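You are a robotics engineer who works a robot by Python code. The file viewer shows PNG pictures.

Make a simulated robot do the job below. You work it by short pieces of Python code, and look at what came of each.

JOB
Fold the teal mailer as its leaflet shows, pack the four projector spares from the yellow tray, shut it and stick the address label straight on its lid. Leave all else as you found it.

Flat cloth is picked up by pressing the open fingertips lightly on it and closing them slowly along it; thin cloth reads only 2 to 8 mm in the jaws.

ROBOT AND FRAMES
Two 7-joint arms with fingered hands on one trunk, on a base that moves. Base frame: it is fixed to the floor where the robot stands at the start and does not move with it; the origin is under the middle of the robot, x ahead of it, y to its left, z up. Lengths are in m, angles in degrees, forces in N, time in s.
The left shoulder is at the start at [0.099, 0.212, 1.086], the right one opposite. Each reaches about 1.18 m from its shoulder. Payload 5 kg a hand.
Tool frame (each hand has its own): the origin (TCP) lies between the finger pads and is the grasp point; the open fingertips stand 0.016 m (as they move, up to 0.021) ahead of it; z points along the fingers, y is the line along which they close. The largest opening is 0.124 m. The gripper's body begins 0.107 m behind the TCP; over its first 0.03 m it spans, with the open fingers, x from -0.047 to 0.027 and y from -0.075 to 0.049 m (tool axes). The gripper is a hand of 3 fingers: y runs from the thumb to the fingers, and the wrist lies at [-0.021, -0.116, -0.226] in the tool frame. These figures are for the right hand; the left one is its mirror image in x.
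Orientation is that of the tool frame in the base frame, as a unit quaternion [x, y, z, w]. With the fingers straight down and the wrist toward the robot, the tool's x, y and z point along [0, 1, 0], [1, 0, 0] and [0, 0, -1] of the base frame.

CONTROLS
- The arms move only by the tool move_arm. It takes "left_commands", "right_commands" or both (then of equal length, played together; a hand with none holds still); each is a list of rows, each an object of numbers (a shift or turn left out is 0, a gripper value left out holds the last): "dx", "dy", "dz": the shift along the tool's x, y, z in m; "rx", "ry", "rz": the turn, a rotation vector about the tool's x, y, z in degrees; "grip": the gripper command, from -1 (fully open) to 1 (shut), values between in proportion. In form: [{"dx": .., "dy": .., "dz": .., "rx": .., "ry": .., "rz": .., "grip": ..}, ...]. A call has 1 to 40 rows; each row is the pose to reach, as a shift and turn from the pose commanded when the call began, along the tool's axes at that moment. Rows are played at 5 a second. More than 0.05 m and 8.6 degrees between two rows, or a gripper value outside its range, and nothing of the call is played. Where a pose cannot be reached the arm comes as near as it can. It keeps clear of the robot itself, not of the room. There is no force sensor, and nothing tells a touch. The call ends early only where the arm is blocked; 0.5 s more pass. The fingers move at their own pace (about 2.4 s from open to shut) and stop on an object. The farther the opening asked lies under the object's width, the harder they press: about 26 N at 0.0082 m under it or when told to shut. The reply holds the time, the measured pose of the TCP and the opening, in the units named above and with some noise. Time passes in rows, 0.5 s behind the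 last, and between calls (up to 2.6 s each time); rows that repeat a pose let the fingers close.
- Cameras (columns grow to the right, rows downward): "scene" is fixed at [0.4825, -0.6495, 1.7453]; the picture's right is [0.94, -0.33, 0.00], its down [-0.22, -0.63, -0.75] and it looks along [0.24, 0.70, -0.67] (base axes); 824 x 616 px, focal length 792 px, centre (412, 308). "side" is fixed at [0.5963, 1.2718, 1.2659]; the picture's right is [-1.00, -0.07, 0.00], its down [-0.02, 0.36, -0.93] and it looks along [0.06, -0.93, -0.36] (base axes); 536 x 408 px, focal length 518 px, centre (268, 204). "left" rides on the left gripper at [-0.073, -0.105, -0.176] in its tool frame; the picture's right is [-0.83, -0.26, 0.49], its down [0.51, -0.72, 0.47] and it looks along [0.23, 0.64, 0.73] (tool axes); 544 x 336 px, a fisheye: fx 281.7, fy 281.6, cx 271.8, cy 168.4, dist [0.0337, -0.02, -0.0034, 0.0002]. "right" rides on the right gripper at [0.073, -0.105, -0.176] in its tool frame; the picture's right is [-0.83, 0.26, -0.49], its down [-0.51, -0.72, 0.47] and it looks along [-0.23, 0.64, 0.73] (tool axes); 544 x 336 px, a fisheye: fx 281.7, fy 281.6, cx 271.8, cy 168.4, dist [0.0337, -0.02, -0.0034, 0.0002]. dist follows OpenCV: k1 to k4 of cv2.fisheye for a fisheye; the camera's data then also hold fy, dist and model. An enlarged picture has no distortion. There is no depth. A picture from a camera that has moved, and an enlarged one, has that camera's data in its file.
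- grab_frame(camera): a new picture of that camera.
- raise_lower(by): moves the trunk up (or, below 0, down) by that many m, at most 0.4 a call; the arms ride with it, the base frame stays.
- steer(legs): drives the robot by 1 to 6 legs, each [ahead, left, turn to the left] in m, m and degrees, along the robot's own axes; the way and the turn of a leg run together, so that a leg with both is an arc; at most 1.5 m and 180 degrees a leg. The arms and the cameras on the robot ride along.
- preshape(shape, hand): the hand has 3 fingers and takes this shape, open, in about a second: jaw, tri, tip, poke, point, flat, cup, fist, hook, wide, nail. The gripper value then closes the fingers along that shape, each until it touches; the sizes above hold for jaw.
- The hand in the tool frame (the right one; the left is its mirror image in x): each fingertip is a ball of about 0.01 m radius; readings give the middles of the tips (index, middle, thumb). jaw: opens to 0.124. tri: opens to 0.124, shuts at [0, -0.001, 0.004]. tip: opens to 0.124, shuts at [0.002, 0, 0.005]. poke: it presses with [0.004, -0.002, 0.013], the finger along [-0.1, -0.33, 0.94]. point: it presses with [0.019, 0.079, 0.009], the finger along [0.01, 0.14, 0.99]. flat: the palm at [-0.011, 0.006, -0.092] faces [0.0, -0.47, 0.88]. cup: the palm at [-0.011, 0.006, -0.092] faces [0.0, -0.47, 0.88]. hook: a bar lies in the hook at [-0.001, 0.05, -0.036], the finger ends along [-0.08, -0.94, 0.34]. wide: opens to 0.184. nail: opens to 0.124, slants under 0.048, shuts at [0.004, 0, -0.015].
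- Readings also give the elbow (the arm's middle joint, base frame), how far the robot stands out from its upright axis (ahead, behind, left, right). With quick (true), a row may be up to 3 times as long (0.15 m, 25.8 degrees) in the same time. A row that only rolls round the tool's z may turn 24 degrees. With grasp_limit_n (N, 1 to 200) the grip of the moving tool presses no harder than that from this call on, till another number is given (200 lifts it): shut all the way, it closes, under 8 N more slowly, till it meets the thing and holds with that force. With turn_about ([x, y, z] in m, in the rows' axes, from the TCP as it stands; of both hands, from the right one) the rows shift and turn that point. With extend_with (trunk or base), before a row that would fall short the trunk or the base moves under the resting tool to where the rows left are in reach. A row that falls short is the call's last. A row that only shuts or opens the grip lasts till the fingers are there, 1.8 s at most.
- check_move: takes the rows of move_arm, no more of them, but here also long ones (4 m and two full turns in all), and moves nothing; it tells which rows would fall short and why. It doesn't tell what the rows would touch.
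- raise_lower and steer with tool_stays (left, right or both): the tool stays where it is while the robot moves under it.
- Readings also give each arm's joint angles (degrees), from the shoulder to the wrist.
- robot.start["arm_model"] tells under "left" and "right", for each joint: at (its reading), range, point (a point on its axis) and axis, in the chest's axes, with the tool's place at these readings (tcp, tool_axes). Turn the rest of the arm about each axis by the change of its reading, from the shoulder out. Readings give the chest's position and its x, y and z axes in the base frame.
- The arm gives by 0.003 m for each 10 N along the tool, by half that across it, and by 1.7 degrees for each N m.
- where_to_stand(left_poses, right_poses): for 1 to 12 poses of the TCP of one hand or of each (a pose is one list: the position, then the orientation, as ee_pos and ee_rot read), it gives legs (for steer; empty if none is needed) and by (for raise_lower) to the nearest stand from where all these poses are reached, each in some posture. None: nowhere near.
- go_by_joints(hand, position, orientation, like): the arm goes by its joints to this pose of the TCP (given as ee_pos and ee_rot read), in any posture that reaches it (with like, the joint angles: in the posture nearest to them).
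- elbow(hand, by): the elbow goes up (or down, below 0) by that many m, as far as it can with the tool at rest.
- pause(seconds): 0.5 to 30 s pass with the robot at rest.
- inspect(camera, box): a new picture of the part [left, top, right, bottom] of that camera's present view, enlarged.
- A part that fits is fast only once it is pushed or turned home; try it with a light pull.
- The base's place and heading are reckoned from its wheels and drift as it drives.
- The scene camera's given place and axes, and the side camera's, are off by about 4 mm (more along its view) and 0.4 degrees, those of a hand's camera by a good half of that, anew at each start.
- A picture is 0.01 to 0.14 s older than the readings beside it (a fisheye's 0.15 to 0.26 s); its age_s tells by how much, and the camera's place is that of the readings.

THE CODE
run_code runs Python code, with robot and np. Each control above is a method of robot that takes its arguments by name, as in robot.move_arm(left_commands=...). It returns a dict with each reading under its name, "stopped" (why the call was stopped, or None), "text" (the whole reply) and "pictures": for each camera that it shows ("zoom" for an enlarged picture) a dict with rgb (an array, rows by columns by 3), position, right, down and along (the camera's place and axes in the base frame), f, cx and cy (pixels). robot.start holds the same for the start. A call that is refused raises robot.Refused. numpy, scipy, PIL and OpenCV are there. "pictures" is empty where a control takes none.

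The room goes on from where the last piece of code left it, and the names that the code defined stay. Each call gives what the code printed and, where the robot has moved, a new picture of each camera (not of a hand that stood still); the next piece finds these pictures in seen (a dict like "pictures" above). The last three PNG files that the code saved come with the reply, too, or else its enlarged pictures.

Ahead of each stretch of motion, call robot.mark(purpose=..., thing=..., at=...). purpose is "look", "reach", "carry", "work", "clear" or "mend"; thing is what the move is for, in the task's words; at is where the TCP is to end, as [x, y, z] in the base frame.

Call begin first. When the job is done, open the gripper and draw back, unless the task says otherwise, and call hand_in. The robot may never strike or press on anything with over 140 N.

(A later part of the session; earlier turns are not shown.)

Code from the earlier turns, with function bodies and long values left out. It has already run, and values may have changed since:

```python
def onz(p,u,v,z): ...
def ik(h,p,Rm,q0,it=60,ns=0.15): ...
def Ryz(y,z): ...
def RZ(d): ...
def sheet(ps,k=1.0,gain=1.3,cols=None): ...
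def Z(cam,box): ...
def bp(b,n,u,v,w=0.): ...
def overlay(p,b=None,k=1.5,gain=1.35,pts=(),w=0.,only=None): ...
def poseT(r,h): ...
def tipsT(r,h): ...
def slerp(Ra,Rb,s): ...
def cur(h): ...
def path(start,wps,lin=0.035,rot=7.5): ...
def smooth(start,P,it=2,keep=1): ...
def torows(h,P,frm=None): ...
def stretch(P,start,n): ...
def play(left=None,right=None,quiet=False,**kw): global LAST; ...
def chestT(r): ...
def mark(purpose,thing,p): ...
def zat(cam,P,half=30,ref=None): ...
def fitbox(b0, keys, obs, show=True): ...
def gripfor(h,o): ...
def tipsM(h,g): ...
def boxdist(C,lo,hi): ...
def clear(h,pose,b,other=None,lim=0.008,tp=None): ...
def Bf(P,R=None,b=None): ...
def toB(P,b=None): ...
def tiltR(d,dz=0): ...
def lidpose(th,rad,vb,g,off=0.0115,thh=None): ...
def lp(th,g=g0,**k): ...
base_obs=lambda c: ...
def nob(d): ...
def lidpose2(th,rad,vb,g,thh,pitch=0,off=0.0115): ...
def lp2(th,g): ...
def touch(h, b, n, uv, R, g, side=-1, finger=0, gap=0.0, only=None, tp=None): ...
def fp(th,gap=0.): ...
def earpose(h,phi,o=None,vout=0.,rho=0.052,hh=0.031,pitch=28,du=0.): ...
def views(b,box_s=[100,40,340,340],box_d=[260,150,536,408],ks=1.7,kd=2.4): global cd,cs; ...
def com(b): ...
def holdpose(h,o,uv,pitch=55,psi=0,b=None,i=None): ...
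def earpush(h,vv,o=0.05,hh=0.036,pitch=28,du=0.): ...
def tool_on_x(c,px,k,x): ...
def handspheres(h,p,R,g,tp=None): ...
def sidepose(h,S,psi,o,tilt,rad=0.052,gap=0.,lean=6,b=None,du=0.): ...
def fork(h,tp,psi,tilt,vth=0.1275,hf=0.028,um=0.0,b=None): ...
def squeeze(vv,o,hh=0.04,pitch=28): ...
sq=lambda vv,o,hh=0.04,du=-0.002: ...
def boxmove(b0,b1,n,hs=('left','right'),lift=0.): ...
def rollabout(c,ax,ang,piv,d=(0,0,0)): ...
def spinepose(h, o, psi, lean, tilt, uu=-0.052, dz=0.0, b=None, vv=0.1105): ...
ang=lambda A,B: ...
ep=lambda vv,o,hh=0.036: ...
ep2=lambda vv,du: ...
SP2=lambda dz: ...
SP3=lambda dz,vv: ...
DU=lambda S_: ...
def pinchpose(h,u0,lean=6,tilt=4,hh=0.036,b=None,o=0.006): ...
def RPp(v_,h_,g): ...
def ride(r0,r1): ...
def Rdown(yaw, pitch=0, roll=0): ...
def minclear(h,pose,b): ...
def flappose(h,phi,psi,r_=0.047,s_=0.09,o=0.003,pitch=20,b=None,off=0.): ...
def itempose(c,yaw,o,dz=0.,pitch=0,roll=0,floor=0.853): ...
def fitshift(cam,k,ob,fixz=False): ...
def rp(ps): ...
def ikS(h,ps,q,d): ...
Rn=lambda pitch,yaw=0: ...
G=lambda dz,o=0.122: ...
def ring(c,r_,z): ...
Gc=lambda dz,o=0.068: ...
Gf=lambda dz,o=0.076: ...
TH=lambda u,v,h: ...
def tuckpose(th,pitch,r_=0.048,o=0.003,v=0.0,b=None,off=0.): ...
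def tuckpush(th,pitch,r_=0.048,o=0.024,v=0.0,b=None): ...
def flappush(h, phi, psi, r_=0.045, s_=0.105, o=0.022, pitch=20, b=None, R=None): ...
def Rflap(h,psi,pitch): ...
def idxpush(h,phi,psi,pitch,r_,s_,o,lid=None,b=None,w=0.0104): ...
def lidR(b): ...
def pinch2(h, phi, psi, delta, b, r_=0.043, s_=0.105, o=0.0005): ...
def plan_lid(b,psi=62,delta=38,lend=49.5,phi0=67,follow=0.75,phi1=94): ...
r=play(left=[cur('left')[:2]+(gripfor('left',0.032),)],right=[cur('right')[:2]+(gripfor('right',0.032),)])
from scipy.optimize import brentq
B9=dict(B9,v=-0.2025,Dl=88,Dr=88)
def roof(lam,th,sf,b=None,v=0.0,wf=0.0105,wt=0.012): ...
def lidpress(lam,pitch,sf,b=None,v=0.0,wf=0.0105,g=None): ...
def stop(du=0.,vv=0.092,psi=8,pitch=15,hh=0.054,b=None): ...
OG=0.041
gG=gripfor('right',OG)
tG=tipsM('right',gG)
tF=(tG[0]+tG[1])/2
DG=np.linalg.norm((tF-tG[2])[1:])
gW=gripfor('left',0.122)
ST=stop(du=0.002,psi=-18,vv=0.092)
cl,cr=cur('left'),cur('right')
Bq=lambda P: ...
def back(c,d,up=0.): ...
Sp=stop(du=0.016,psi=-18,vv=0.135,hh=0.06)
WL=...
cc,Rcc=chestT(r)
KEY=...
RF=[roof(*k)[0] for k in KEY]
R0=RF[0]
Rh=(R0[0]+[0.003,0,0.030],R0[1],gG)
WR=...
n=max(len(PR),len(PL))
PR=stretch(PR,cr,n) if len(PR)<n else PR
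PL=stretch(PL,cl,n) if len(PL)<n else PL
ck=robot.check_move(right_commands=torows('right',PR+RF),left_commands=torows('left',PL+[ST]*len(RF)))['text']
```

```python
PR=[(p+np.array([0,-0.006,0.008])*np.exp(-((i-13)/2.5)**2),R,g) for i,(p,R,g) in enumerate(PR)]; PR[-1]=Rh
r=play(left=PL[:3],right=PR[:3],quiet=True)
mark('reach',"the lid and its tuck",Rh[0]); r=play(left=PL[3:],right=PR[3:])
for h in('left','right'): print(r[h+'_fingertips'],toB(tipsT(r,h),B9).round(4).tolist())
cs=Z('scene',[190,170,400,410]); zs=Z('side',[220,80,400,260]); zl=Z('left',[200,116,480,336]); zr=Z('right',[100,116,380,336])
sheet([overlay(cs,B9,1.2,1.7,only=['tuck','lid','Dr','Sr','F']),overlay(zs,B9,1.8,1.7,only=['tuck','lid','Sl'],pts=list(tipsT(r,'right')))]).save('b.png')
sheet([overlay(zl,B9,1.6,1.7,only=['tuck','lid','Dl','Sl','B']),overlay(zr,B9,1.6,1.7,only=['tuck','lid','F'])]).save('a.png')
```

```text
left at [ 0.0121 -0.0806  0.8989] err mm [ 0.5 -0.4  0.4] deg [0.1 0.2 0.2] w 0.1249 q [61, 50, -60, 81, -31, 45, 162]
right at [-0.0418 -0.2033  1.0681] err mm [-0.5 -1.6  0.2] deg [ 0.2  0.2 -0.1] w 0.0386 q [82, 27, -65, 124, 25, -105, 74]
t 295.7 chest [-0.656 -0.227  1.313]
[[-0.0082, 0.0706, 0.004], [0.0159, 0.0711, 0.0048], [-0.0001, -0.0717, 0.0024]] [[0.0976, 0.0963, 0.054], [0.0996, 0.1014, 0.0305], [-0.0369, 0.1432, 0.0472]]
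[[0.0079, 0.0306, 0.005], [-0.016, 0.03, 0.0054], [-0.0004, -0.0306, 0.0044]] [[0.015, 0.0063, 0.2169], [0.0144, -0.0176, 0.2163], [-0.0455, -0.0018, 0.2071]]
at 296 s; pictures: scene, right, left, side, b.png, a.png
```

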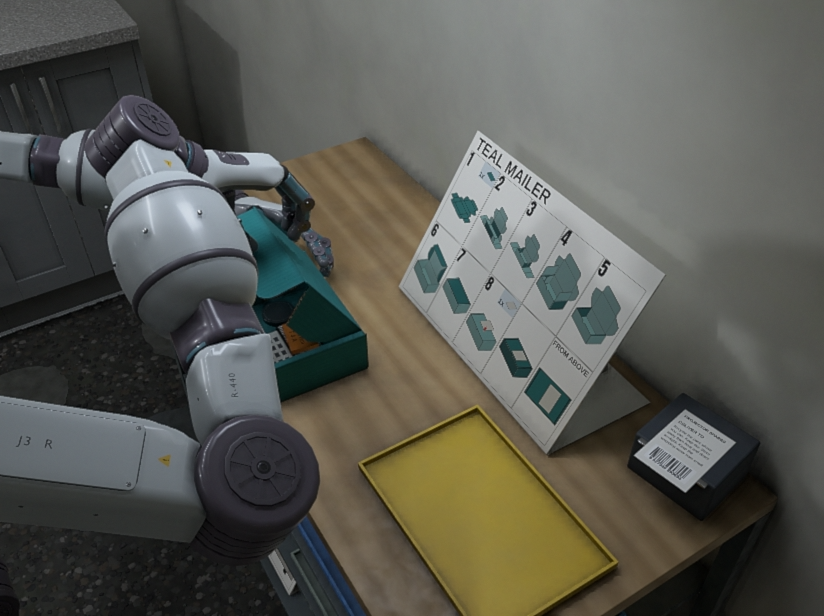

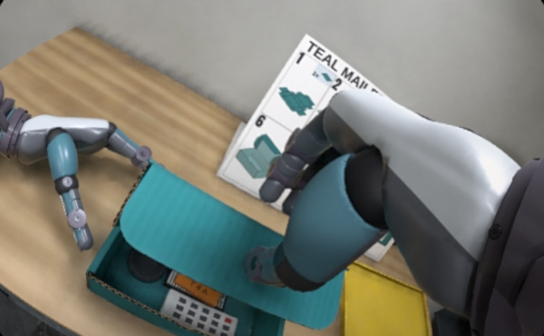

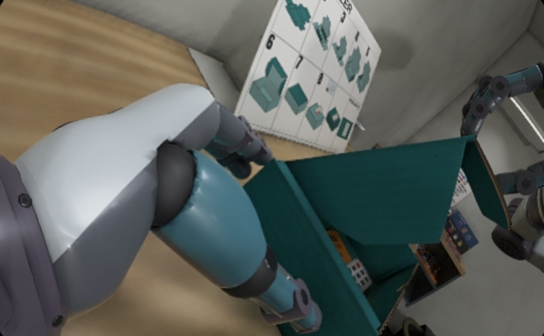

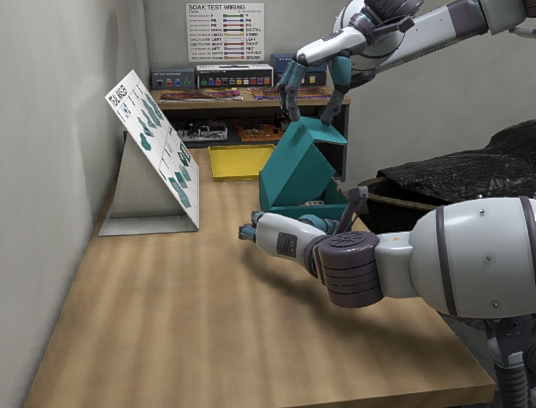

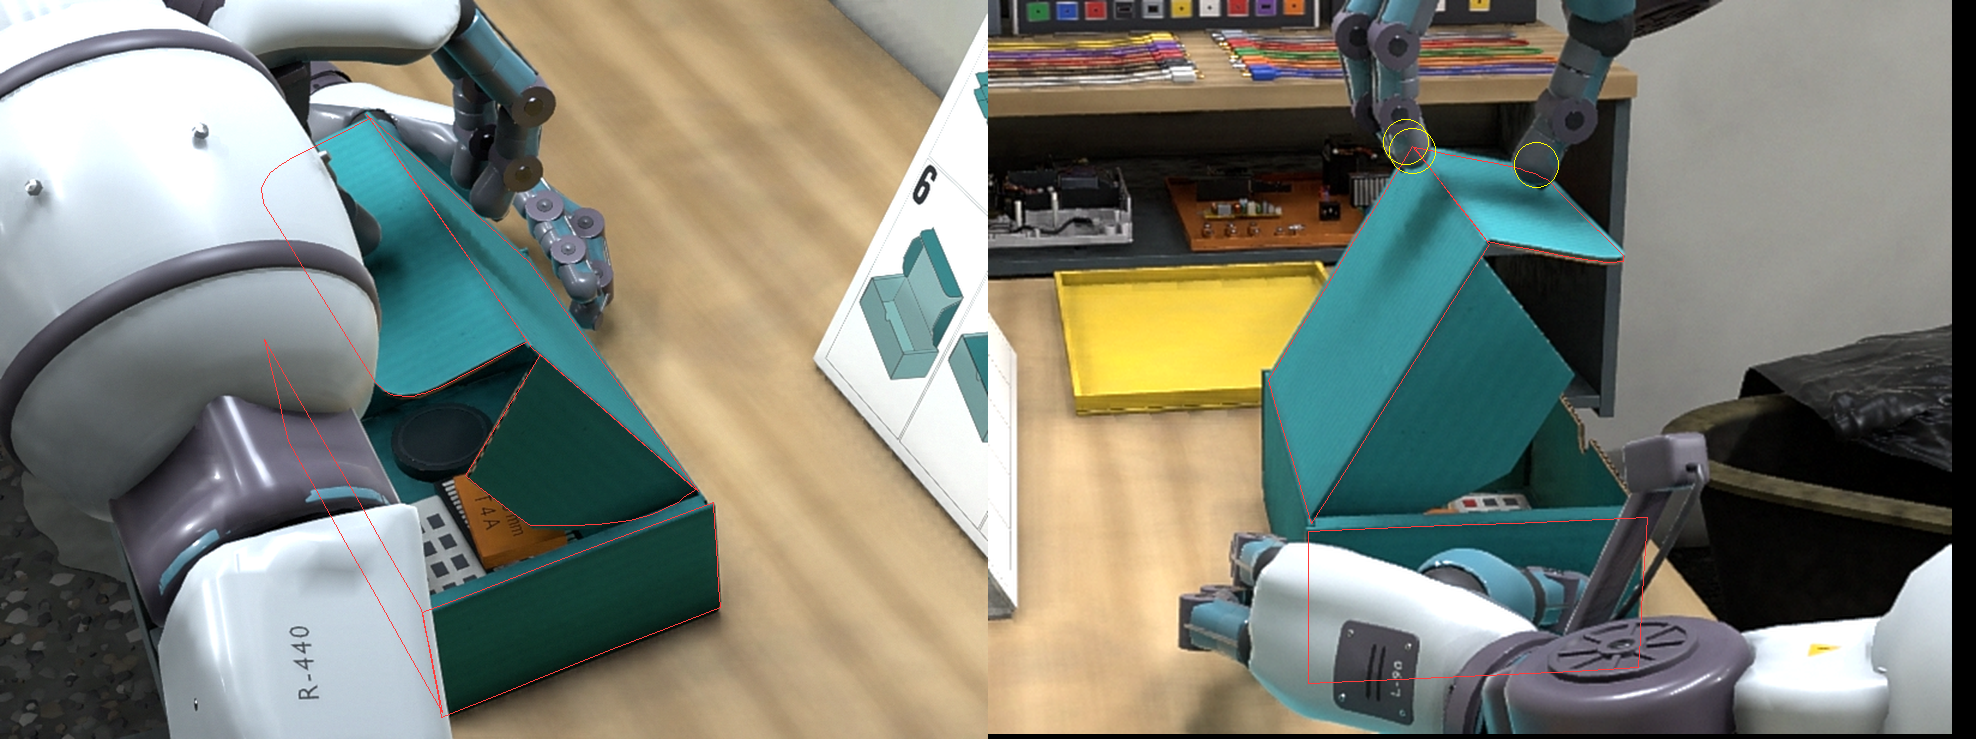

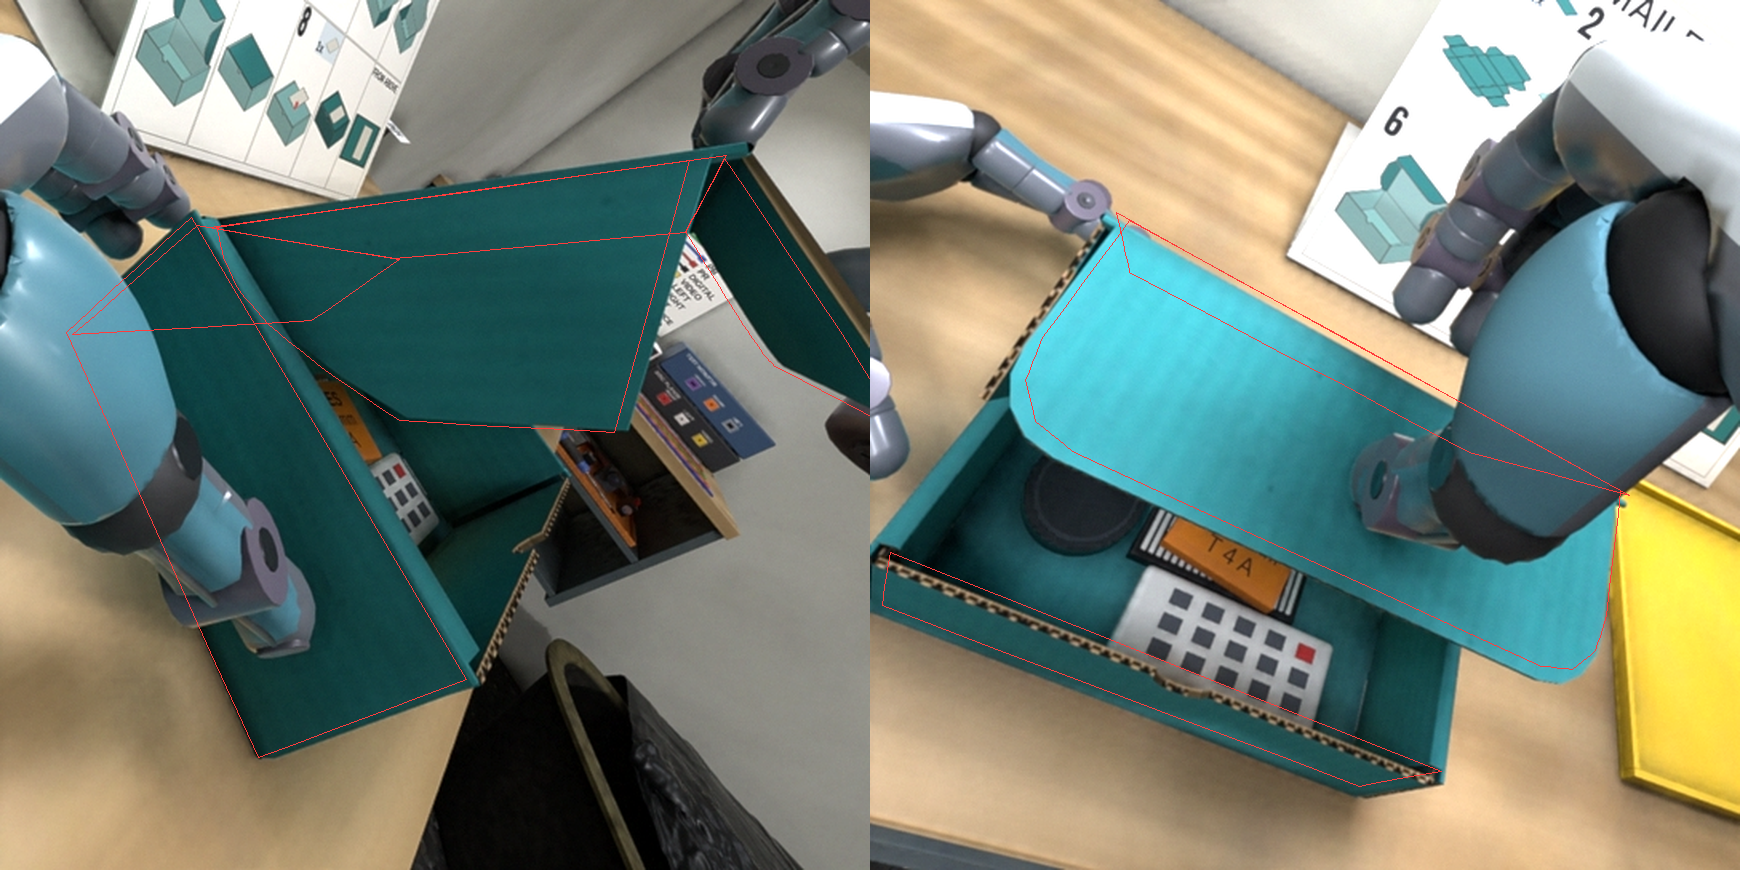

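```python
shR=np.array([-0.003,0.001,-0.001]); sR=lambda ps:(ps[0]+shR,ps[1],ps[2])
ST=stop(du=0.0005,psi=-18,vv=0.092); c=cur('right')
RF=[sR(roof(*k)[0]) for k in KEY]
rows=[(c[0]+(RF[0][0]-c[0])*k,c[1],gG) for k in(0.35,0.7)]+RF[:8]
mark('work',"the lid, its tuck going inside the front wall",RF[-1][0])
r=play(left=[(cur('left')[0]*0.4+ST[0]*0.6,ST[1],gW)]+[ST]*(len(rows)-1),right=rows)
for h in('left','right'): print(r[h+'_fingertips'],toB(tipsT(r,h),B9).round(4).tolist())
b_=roof(*KEY[7])[3]
cs=Z('scene',[190,170,400,410]); zs=Z('side',[240,110,400,250]); zl=Z('left',[240,116,500,336]); zr=Z('right',[100,116,380,336])
sheet([overlay(cs,b_,1.2,1.7,only=['tuck','lid','Sr','F']),overlay(zs,b_,1.8,1.7,only=['tuck','lid','Sl'],pts=list(tipsT(r,'right')))]).save('b.png')
sheet([overlay(zl,b_,1.6,1.7,only=['tuck','lid','Sl','F']),overlay(zr,b_,1.6,1.7,only=['tuck','lid','F'])]).save('a.png')
```

```text
left at [ 0.0023 -0.0835  0.8986] err mm [0.3 0.3 0.1] deg [0.1 0.1 0.3] w 0.1249 q [60, 50, -60, 83, -31, 44, 162]
right at [-0.082  -0.1986  0.9846] err mm [-0.3  0.4  1.6] deg [0.1 0.3 0.1] w 0.0414 q [74, 30, -91, 129, -29, -100, 87]
t 298.2 chest [-0.657 -0.228  1.314]
[[-0.0082, 0.0706, 0.004], [0.0159, 0.0711, 0.0048], [-0.0001, -0.0717, 0.0024]] [[0.0879, 0.093, 0.0538], [0.09, 0.0981, 0.0303], [-0.0465, 0.1398, 0.0468]]
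[[0.0079, 0.0306, 0.005], [-0.0158, 0.0304, 0.0038], [-0.0002, -0.0317, 0.0027]] [[-0.0311, 0.0092, 0.151], [-0.032, -0.0145, 0.1517], [-0.0771, 0.0011, 0.109]]
at 298 s; pictures: scene, right, left, side, b.png, a.png
```

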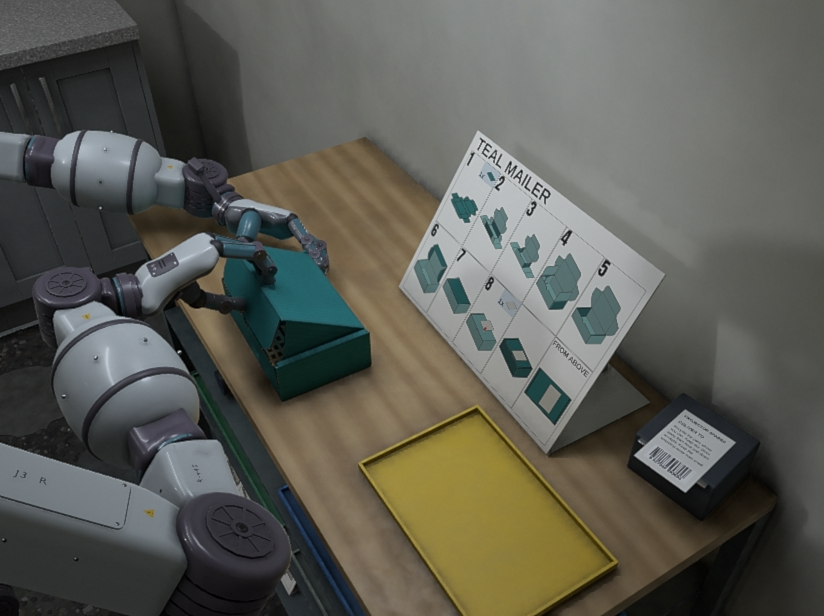

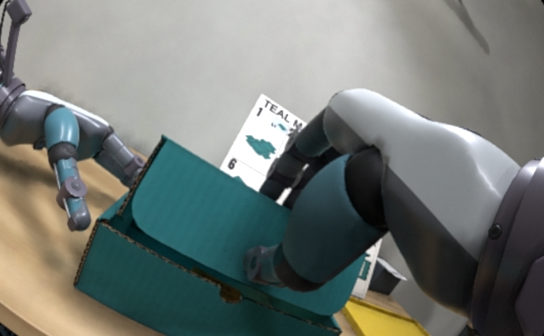

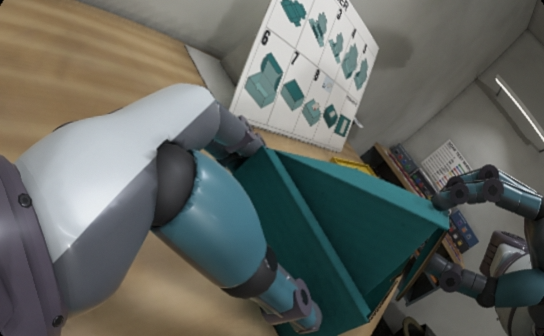

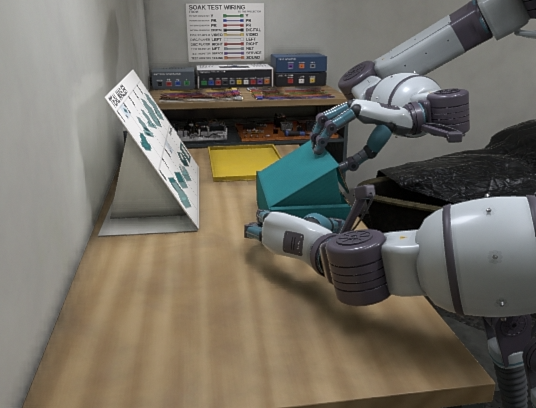

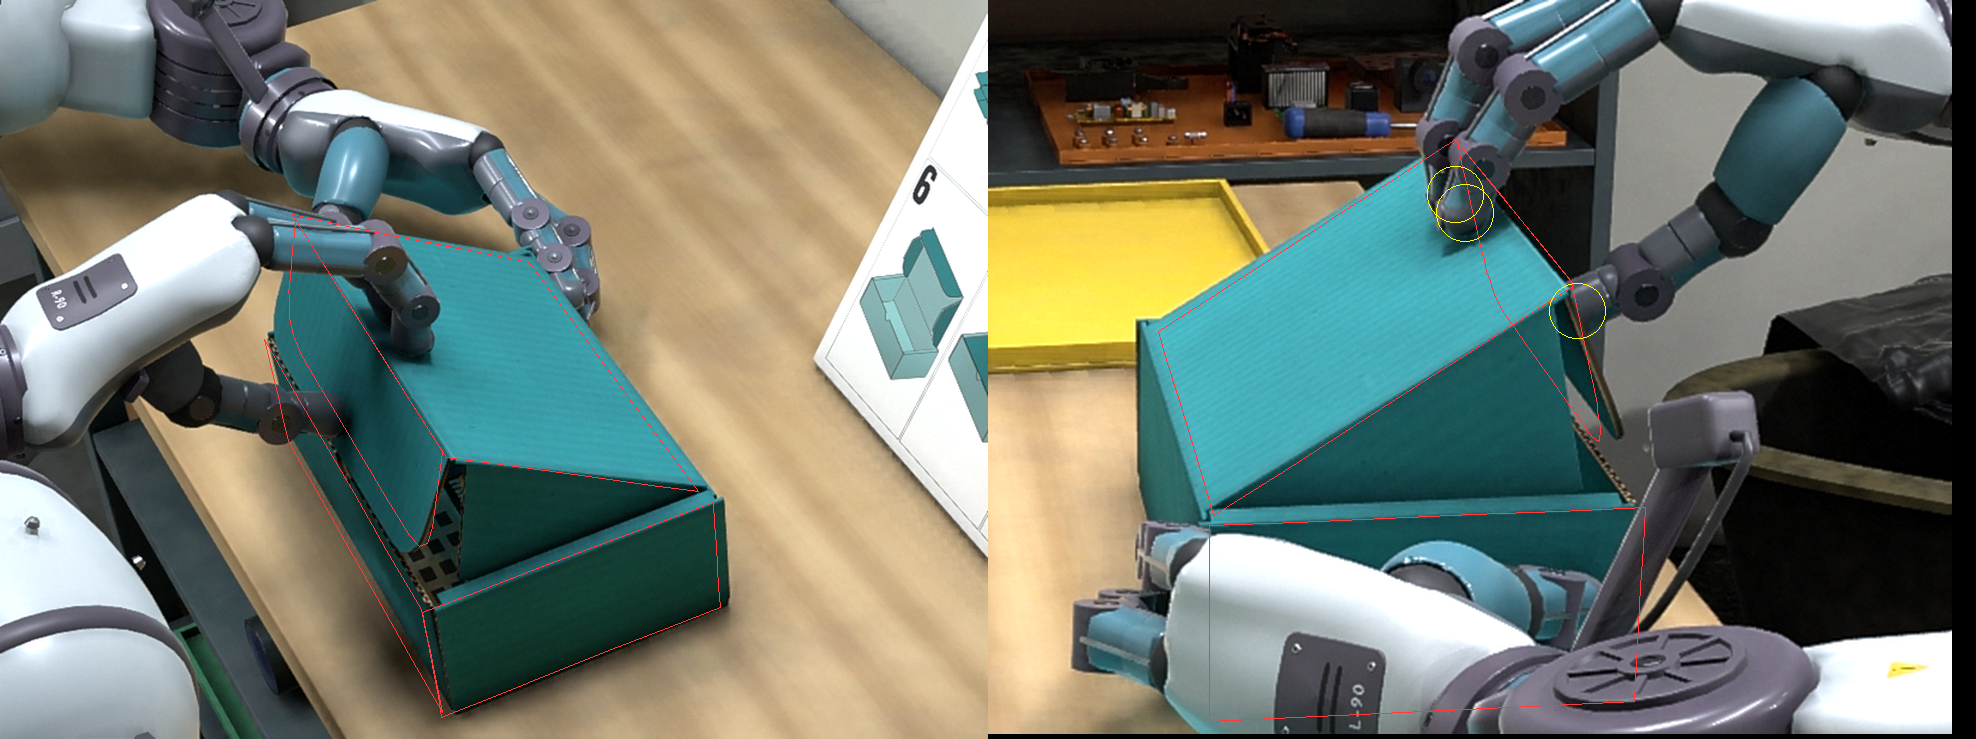

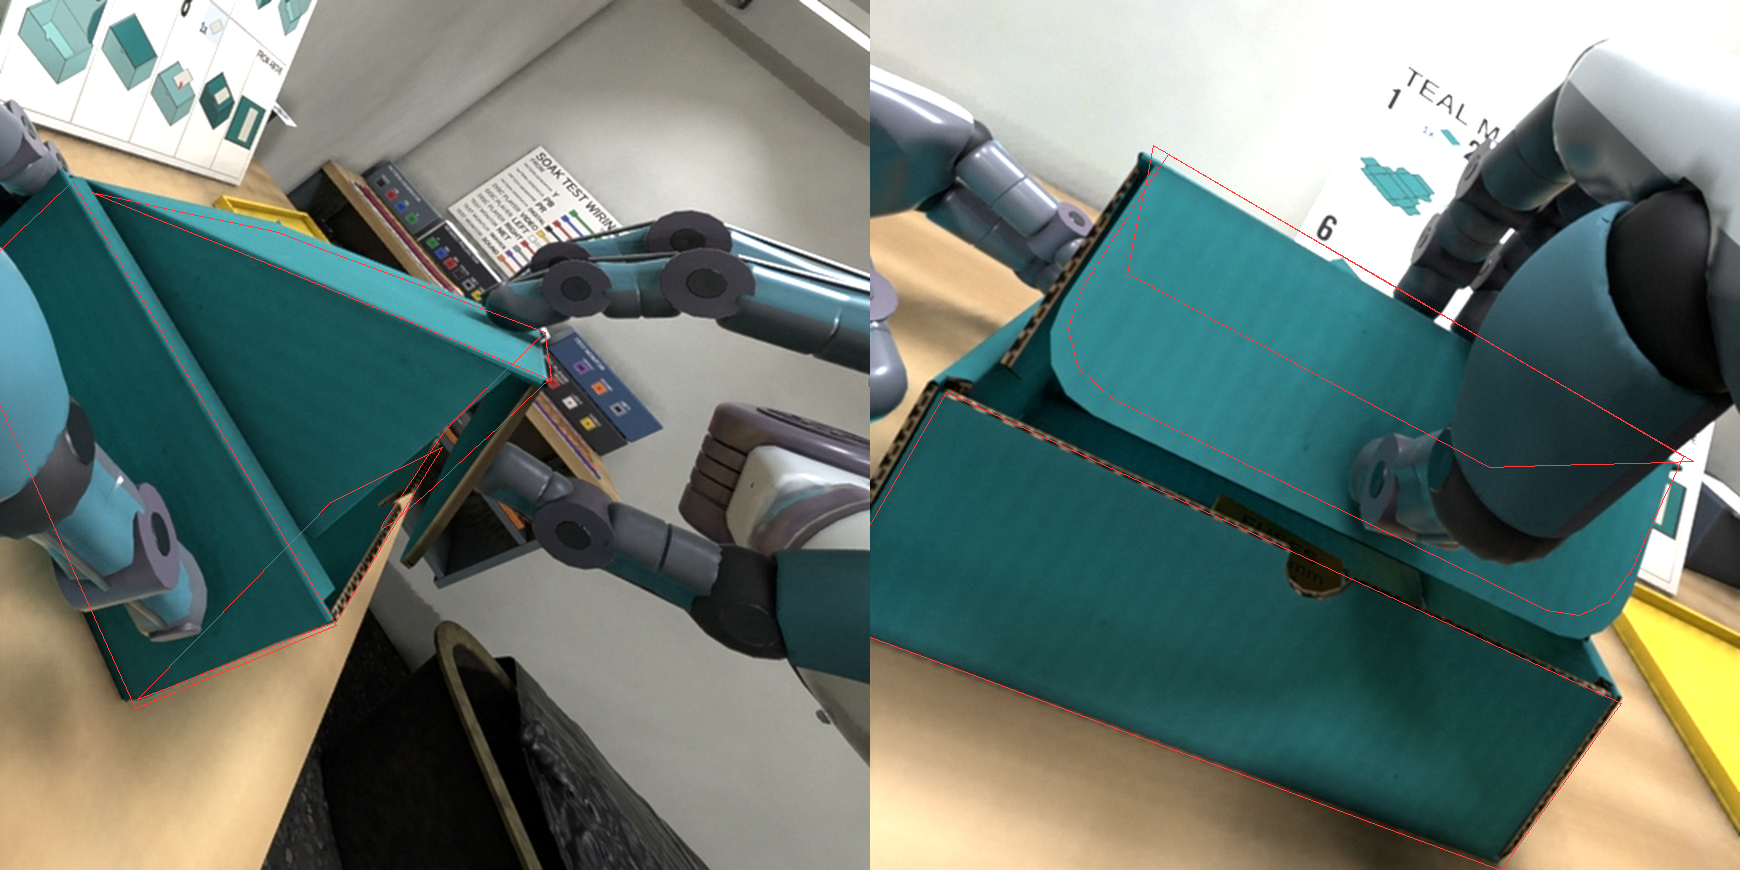

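```python
obs=[(zs,1.8,'lid',(0.292,0.1045),(1566-988,293)),(zs,1.8,'lid',(0.147,0.1045),(1206-988,512)),(zs,1.8,'tuck',(0.359,0.077),(1617-988,436)),(zs,1.8,'Sl',(0.0755,0.189),(1203-988,524)),(zs,1.8,'Sr',(0.0755,-0.189),(1138-988,322)),(zs,1.8,'F',(-0.147,0.108),(1632-988,499)),
(cs,1.2,'lid',(0.292,-0.1045),(448,459)),(cs,1.2,'lid',(0.147,-0.1045),(709,492)),(cs,1.2,'Sr',(0.0755,-0.189),(723,499)),(cs,1.2,'Sr',(0.0755,-0.1155),(728,603)),(cs,1.2,'Sr',(-0.0755,-0.189),(434,610)),(cs,1.2,'Sr',(-0.0755,-0.1155),(453,711)),(cs,1.2,'tuck',(0.359,-0.077),(414,541)),(cs,1.2,'F',(-0.147,0.113),(272,337))]
B10=fitbox(b_,['u','v','yaw','B','lid','tuck','F'],obs)
for vv in(-0.077,0.077): print(toB(bp(B10,'tuck',0.359,vv,-0.0015),B10).round(4),toB(bp(B10,'F',-0.147,vv,0.0015),B10).round(4))
obs2=[(zl,1.6,'lid',(0.292,0.1045),(547,380)),(zl,1.6,'tuck',(0.359,0.077),(409,562)),(zl,1.6,'Sl',(-0.0755,0.189),(331,620)),(zl,1.6,'Sl',(-0.0755,0.1155),(129,699)),(zl,1.6,'lid',(0.147,0.1045),(92,187)),(zl,1.6,'lid',(0.292,-0.1045),(542,330))]
b3=fitbox(B10,['u','v','z','lid','tuck'],obs2); print(toB(bp(b3,'tuck',0.359,0,-0.0015),b3).round(4))
print(toB(tipsT(r,'right'),B10).round(4),toB(tipsT(r,'left'),B10).round(4)); print(clear('right',poseT(r,'right')+(gG,),B10,lim=0.01,tp=r['right_fingertips']),clear('left',poseT(r,'left')+(gW,),B10,lim=0.01,tp=r['left_fingertips']))
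sheet([overlay(cs,B10,1.2,1.7,only=['tuck','lid','Sr','F']),overlay(zs,B10,1.8,1.7,only=['tuck','lid','Sl','F'])]).save('b.png')
```

```text
{'u': -0.022, 'v': -0.2036, 'yaw': -1.9687, 'B': 91.3235, 'lid': 57.3725, 'tuck': 102.0451, 'F': 89.6815} res mm [ 1.6 -0.6  0.3  1.2 -4.5  0.4 -0.3  0.5 -0.5  0.2 -1.2  0.3  2.8  0.9
 -1.2 -1.9 -0.4 -0.4  0.3  0.   0.   0.1 -0.1  2.  -4.7  0.  -0.8  1.2]
[-0.0749 -0.077   0.0854] [-0.0731 -0.077   0.0728]
[-0.0749  0.077   0.0854] [-0.0731  0.077   0.0728]
{'u': -0.0227, 'v': -0.2007, 'z': 0.0013, 'lid': 57.4231, 'tuck': 97.3421} res mm [-0.1  0.9  0.9 -1.2  1.1 -0.3  1.4  1.2 -1.6 -0.4 -1.7 -0.2]
[-0.08   -0.      0.0887]
[[-0.0347  0.0106  0.151 ]
 [-0.0359 -0.0131  0.1517]
 [-0.0808  0.003   0.109 ]] [[ 0.0853  0.0929  0.0538]
 [ 0.0874  0.098   0.0303]
 [-0.0486  0.1413  0.0468]]
{'middletip-lid': 0, 'indextip-lid': 0, 'index-lid': 8, 'middlenail-lid': 10, 'thumbtip-tuck': 2, 'thumbnail-tuck': 3, 'middletip-tuck': 4, 'indextip-tuck': 5, 'index-tuck': 8} {'indextip-B': 1, 'middletip-B': 2, 'index-B': 8, 'index-Bl': 8, 'middletip-Bl': 9, 'index-Sl': 5, 'middletip-Sl': 10, 'middletip-Il': 10}
at 298 s; pictures: b.png
```

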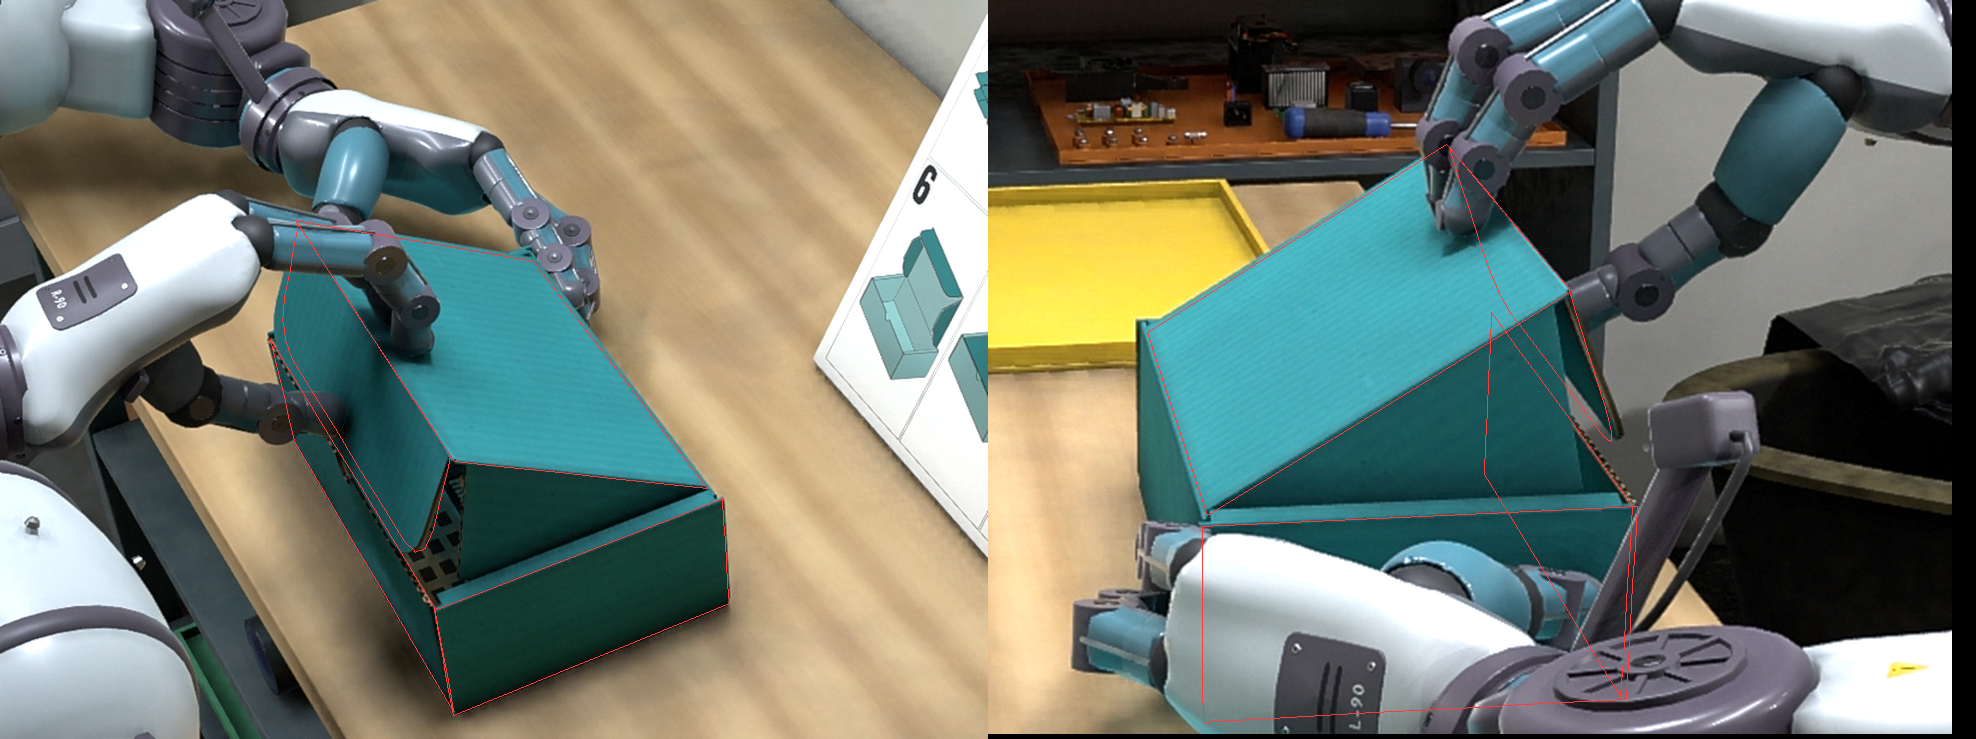

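```python
B10=dict(B10,tuck=99); c=cur('right')
ps,rr,pt,b=roof(58.7,99,0.131,b=B10); print(rr,pt,(c[0]-ps[0]).round(4),ang(c[1],ps[1]))
# express further motion as a change from the present pose
def rel(ps1,ps0=ps,c=c): Q=ps1[1]@ps0[1].T; return (c[0]+(ps1[0]-ps0[0]),Q@c[1],gG)
K2=[(58.7,103,0.1295),(58.8,107,0.128),(59,110.5,0.127)]
rows=[rel(roof(*k,b=B10)[0]) for k in K2]; print([(x[0]-c[0]).round(4).tolist() for x in rows],ang(c[1],rows[-1][1]))
r=play(right=rows); print(toB(tipsT(r,'right'),B10).round(4))
b_=roof(*K2[-1],b=B10)[3]
cs=Z('scene',[210,230,380,410]); zs=Z('side',[240,110,400,250]); zl=Z('left',[300,176,480,336]); zr=Z('right',[60,116,380,336])
sheet([overlay(cs,b_,1.2,1.7,only=['tuck','lid','Sr','F']),overlay(zs,b_,1.8,1.7,only=['tuck','lid','Sl'])]).save('b.png')
sheet([overlay(zl,b_,1.6,2.0,only=['tuck','Sl','F']),overlay(zr,b_,1.6,1.7,only=['tuck','F'])]).save('a.png')
```

```text
0.045182508004083306 41.88981662526012 [-0.0006  0.0025 -0.0022] 2.9433767245047133
[[0.0018, -0.0001, -0.0016], [0.0036, -0.0001, -0.0034], [0.0049, -0.0002, -0.0052]] 6.210394068218008
left at [ 0.0026 -0.0831  0.8986] err mm [0.6 0.6 0.1] deg [-0.   0.2  0.3] w 0.125 q [60, 50, -60, 83, -31, 44, 162]
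right at [-0.0772 -0.1984  0.9784] err mm [-0.4  0.9  0.6] deg [0.1 0.1 0.1] w 0.042 q [73, 31, -94, 127, -37, -100, 89]
t 299.2 chest [-0.657 -0.227  1.314]
[[-0.032   0.011   0.1475]
 [-0.0333 -0.0127  0.148 ]
 [-0.0733  0.0034  0.1006]]
at 299 s; pictures: scene, right, side, b.png, a.png
```

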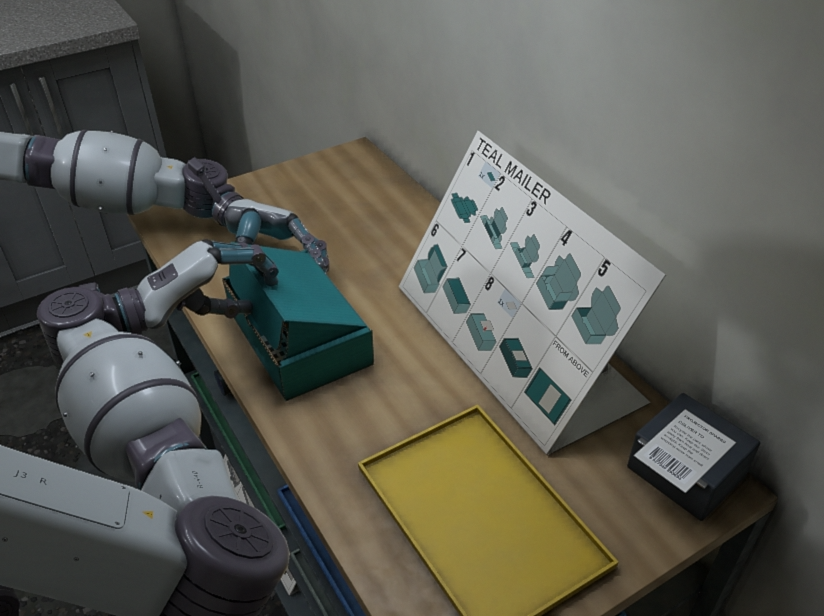

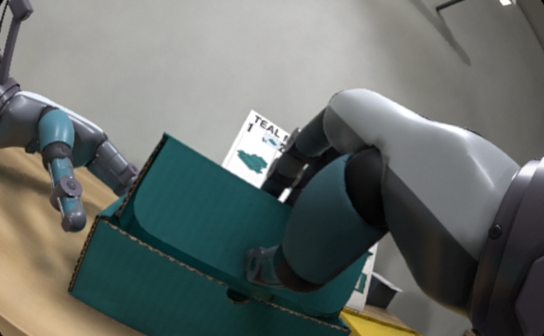

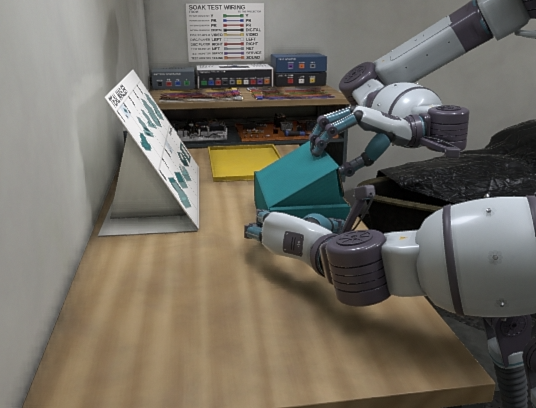

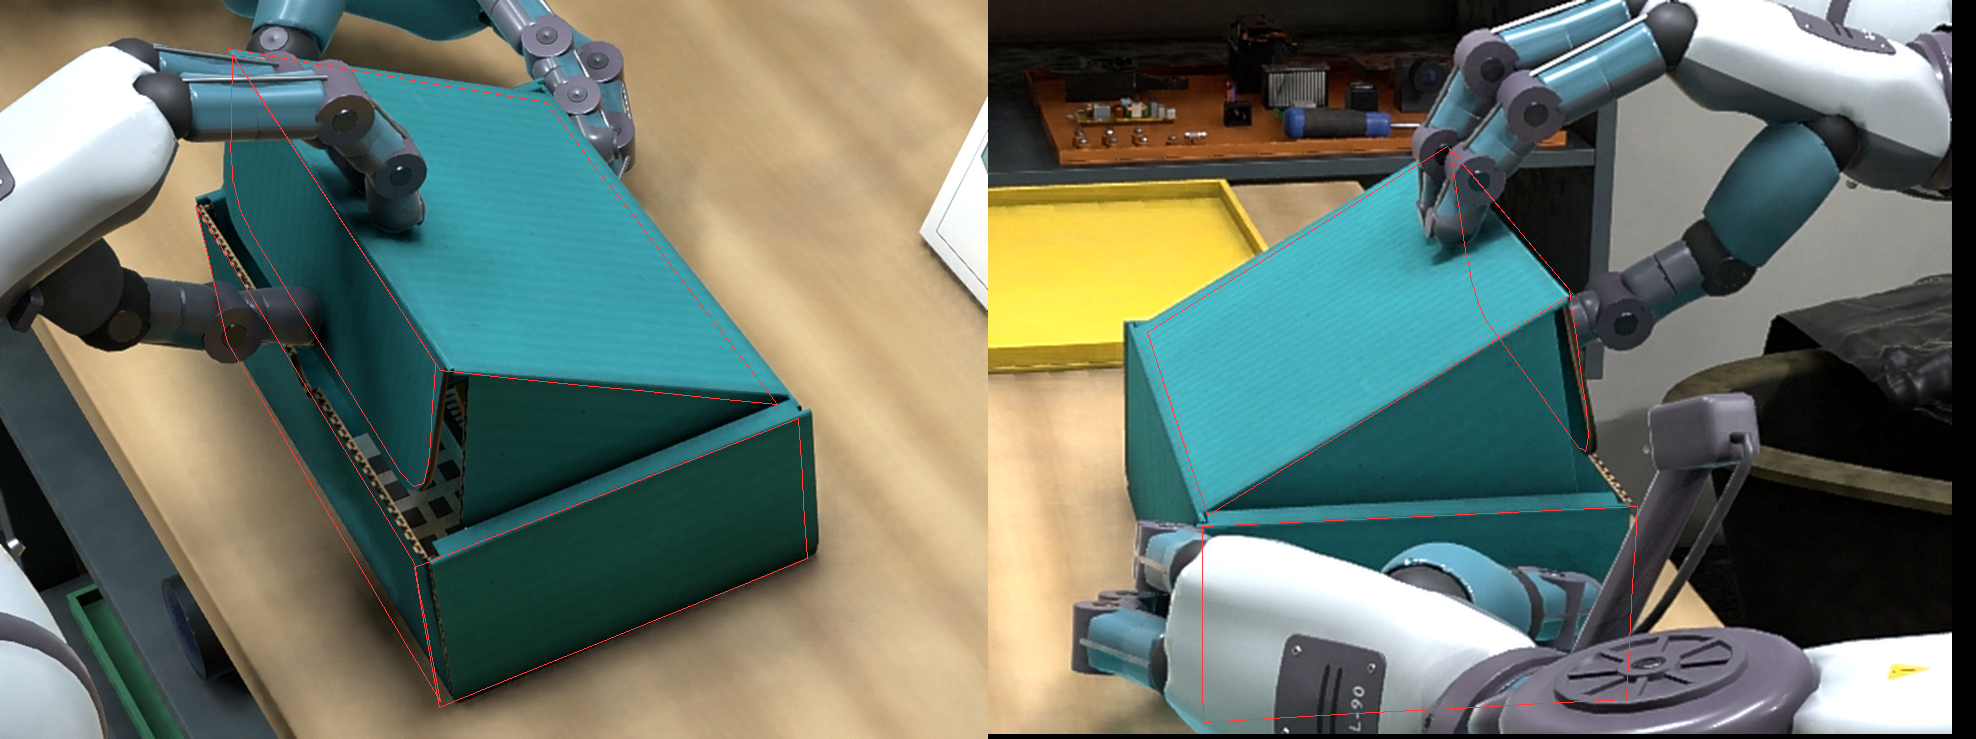

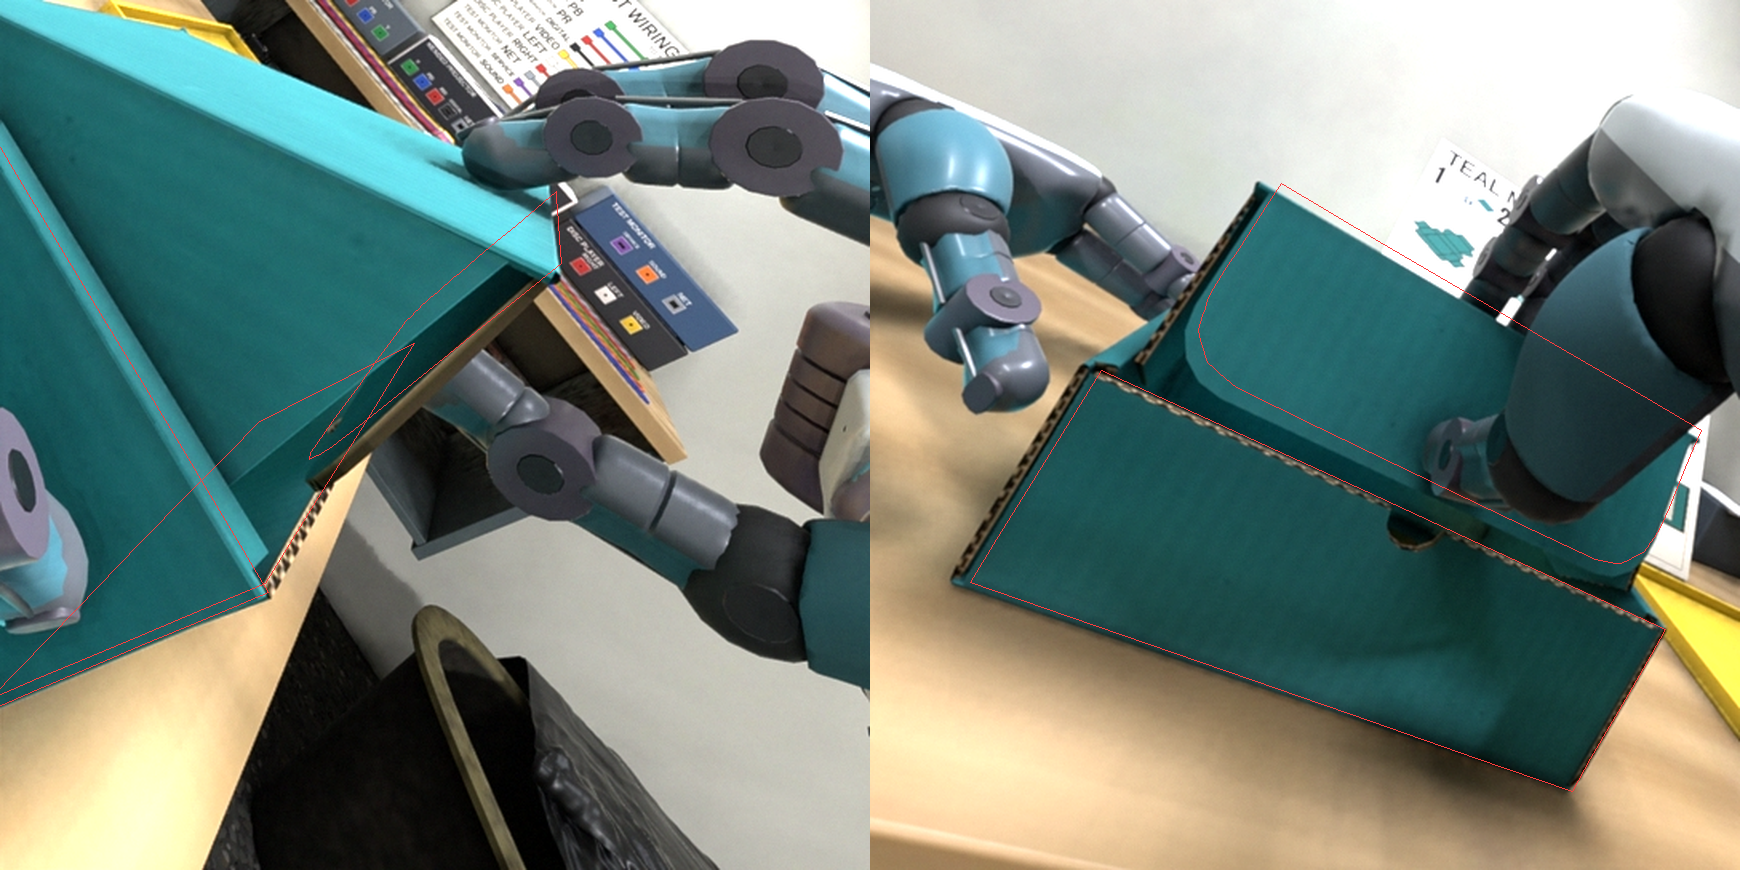

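```python
obs=[(zs,1.8,'lid',(0.292,0.1045),(1568-988,296)),(zs,1.8,'lid',(0.147,0.1045),(1204-988,513)),(zs,1.8,'Sl',(0.0755,0.189),(1201-988,525)),(zs,1.8,'Sr',(0.0755,-0.189),(1126-988,323)),(zs,1.8,'F',(-0.147,0.108),(1631-988,500)),
(cs,1.2,'lid',(0.292,-0.1045),(450,372)),(cs,1.2,'lid',(0.147,-0.1045),(790,399)),(cs,1.2,'Sr',(0.0755,-0.189),(809,411)),(cs,1.2,'Sr',(0.0755,-0.1155),(817,553)),(cs,1.2,'Sr',(-0.0755,-0.189),(430,560)),(cs,1.2,'Sr',(-0.0755,-0.1155),(454,697)),(cs,1.2,'F',(-0.147,0.113),(201,203))]
B11=fitbox(dict(B10,tuck=106),['u','v','yaw','B','lid','F'],obs)
zq=Z('left',[345,250,425,330])
sheet([overlay(zq,B11,1.7,2.2,only=['tuck','F'],w=-0.0015),overlay(zat('scene',bp(B11,'tuck',0.35,-0.09),24),B11,1.2,1.9,only=['tuck','F'],w=-0.0015)]).save('a.png')
print(toB(zq['position'],B11).round(4))
def onv(cam,k,px,py,vv,b):
    a=toB(onz(cam,(px+.5)/k,(py+.5)/k,0.9),b); o=toB(cam['position'],b); return o+(a-o)*(vv-o[1])/(a[1]-o[1])
print('tip',onv(zl,1.6,318,491,0.077,B11).round(4),'F corner',onv(zl,1.6,270,592,0.113,B11).round(4),'crease',onv(zl,1.6,546,287,0.1,B11).round(4),'edge',onv(zl,1.6,400,423,0.1,B11).round(4))
```

```text
{'u': -0.0185, 'v': -0.2033, 'yaw': -1.1453, 'B': 91.525, 'lid': 58.2183, 'F': 88.6808} res mm [ 0.4  0.5 -0.5  1.4 -1.3  0.9 -0.4  0.4 -1.6 -0.2  0.5 -0.5 -1.1 -0.5
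 -0.1 -0.1 -0.  -1.  -0.5  1.1 -0.4  2.2 -1.2  1.4]
[-0.0306  0.2974  0.1614]
tip [-0.0739  0.077   0.0776] F corner [-0.0783  0.113   0.0723] crease [-0.056   0.1     0.1431] edge [-0.065   0.1     0.1076]
at 299 s; pictures: a.png
```

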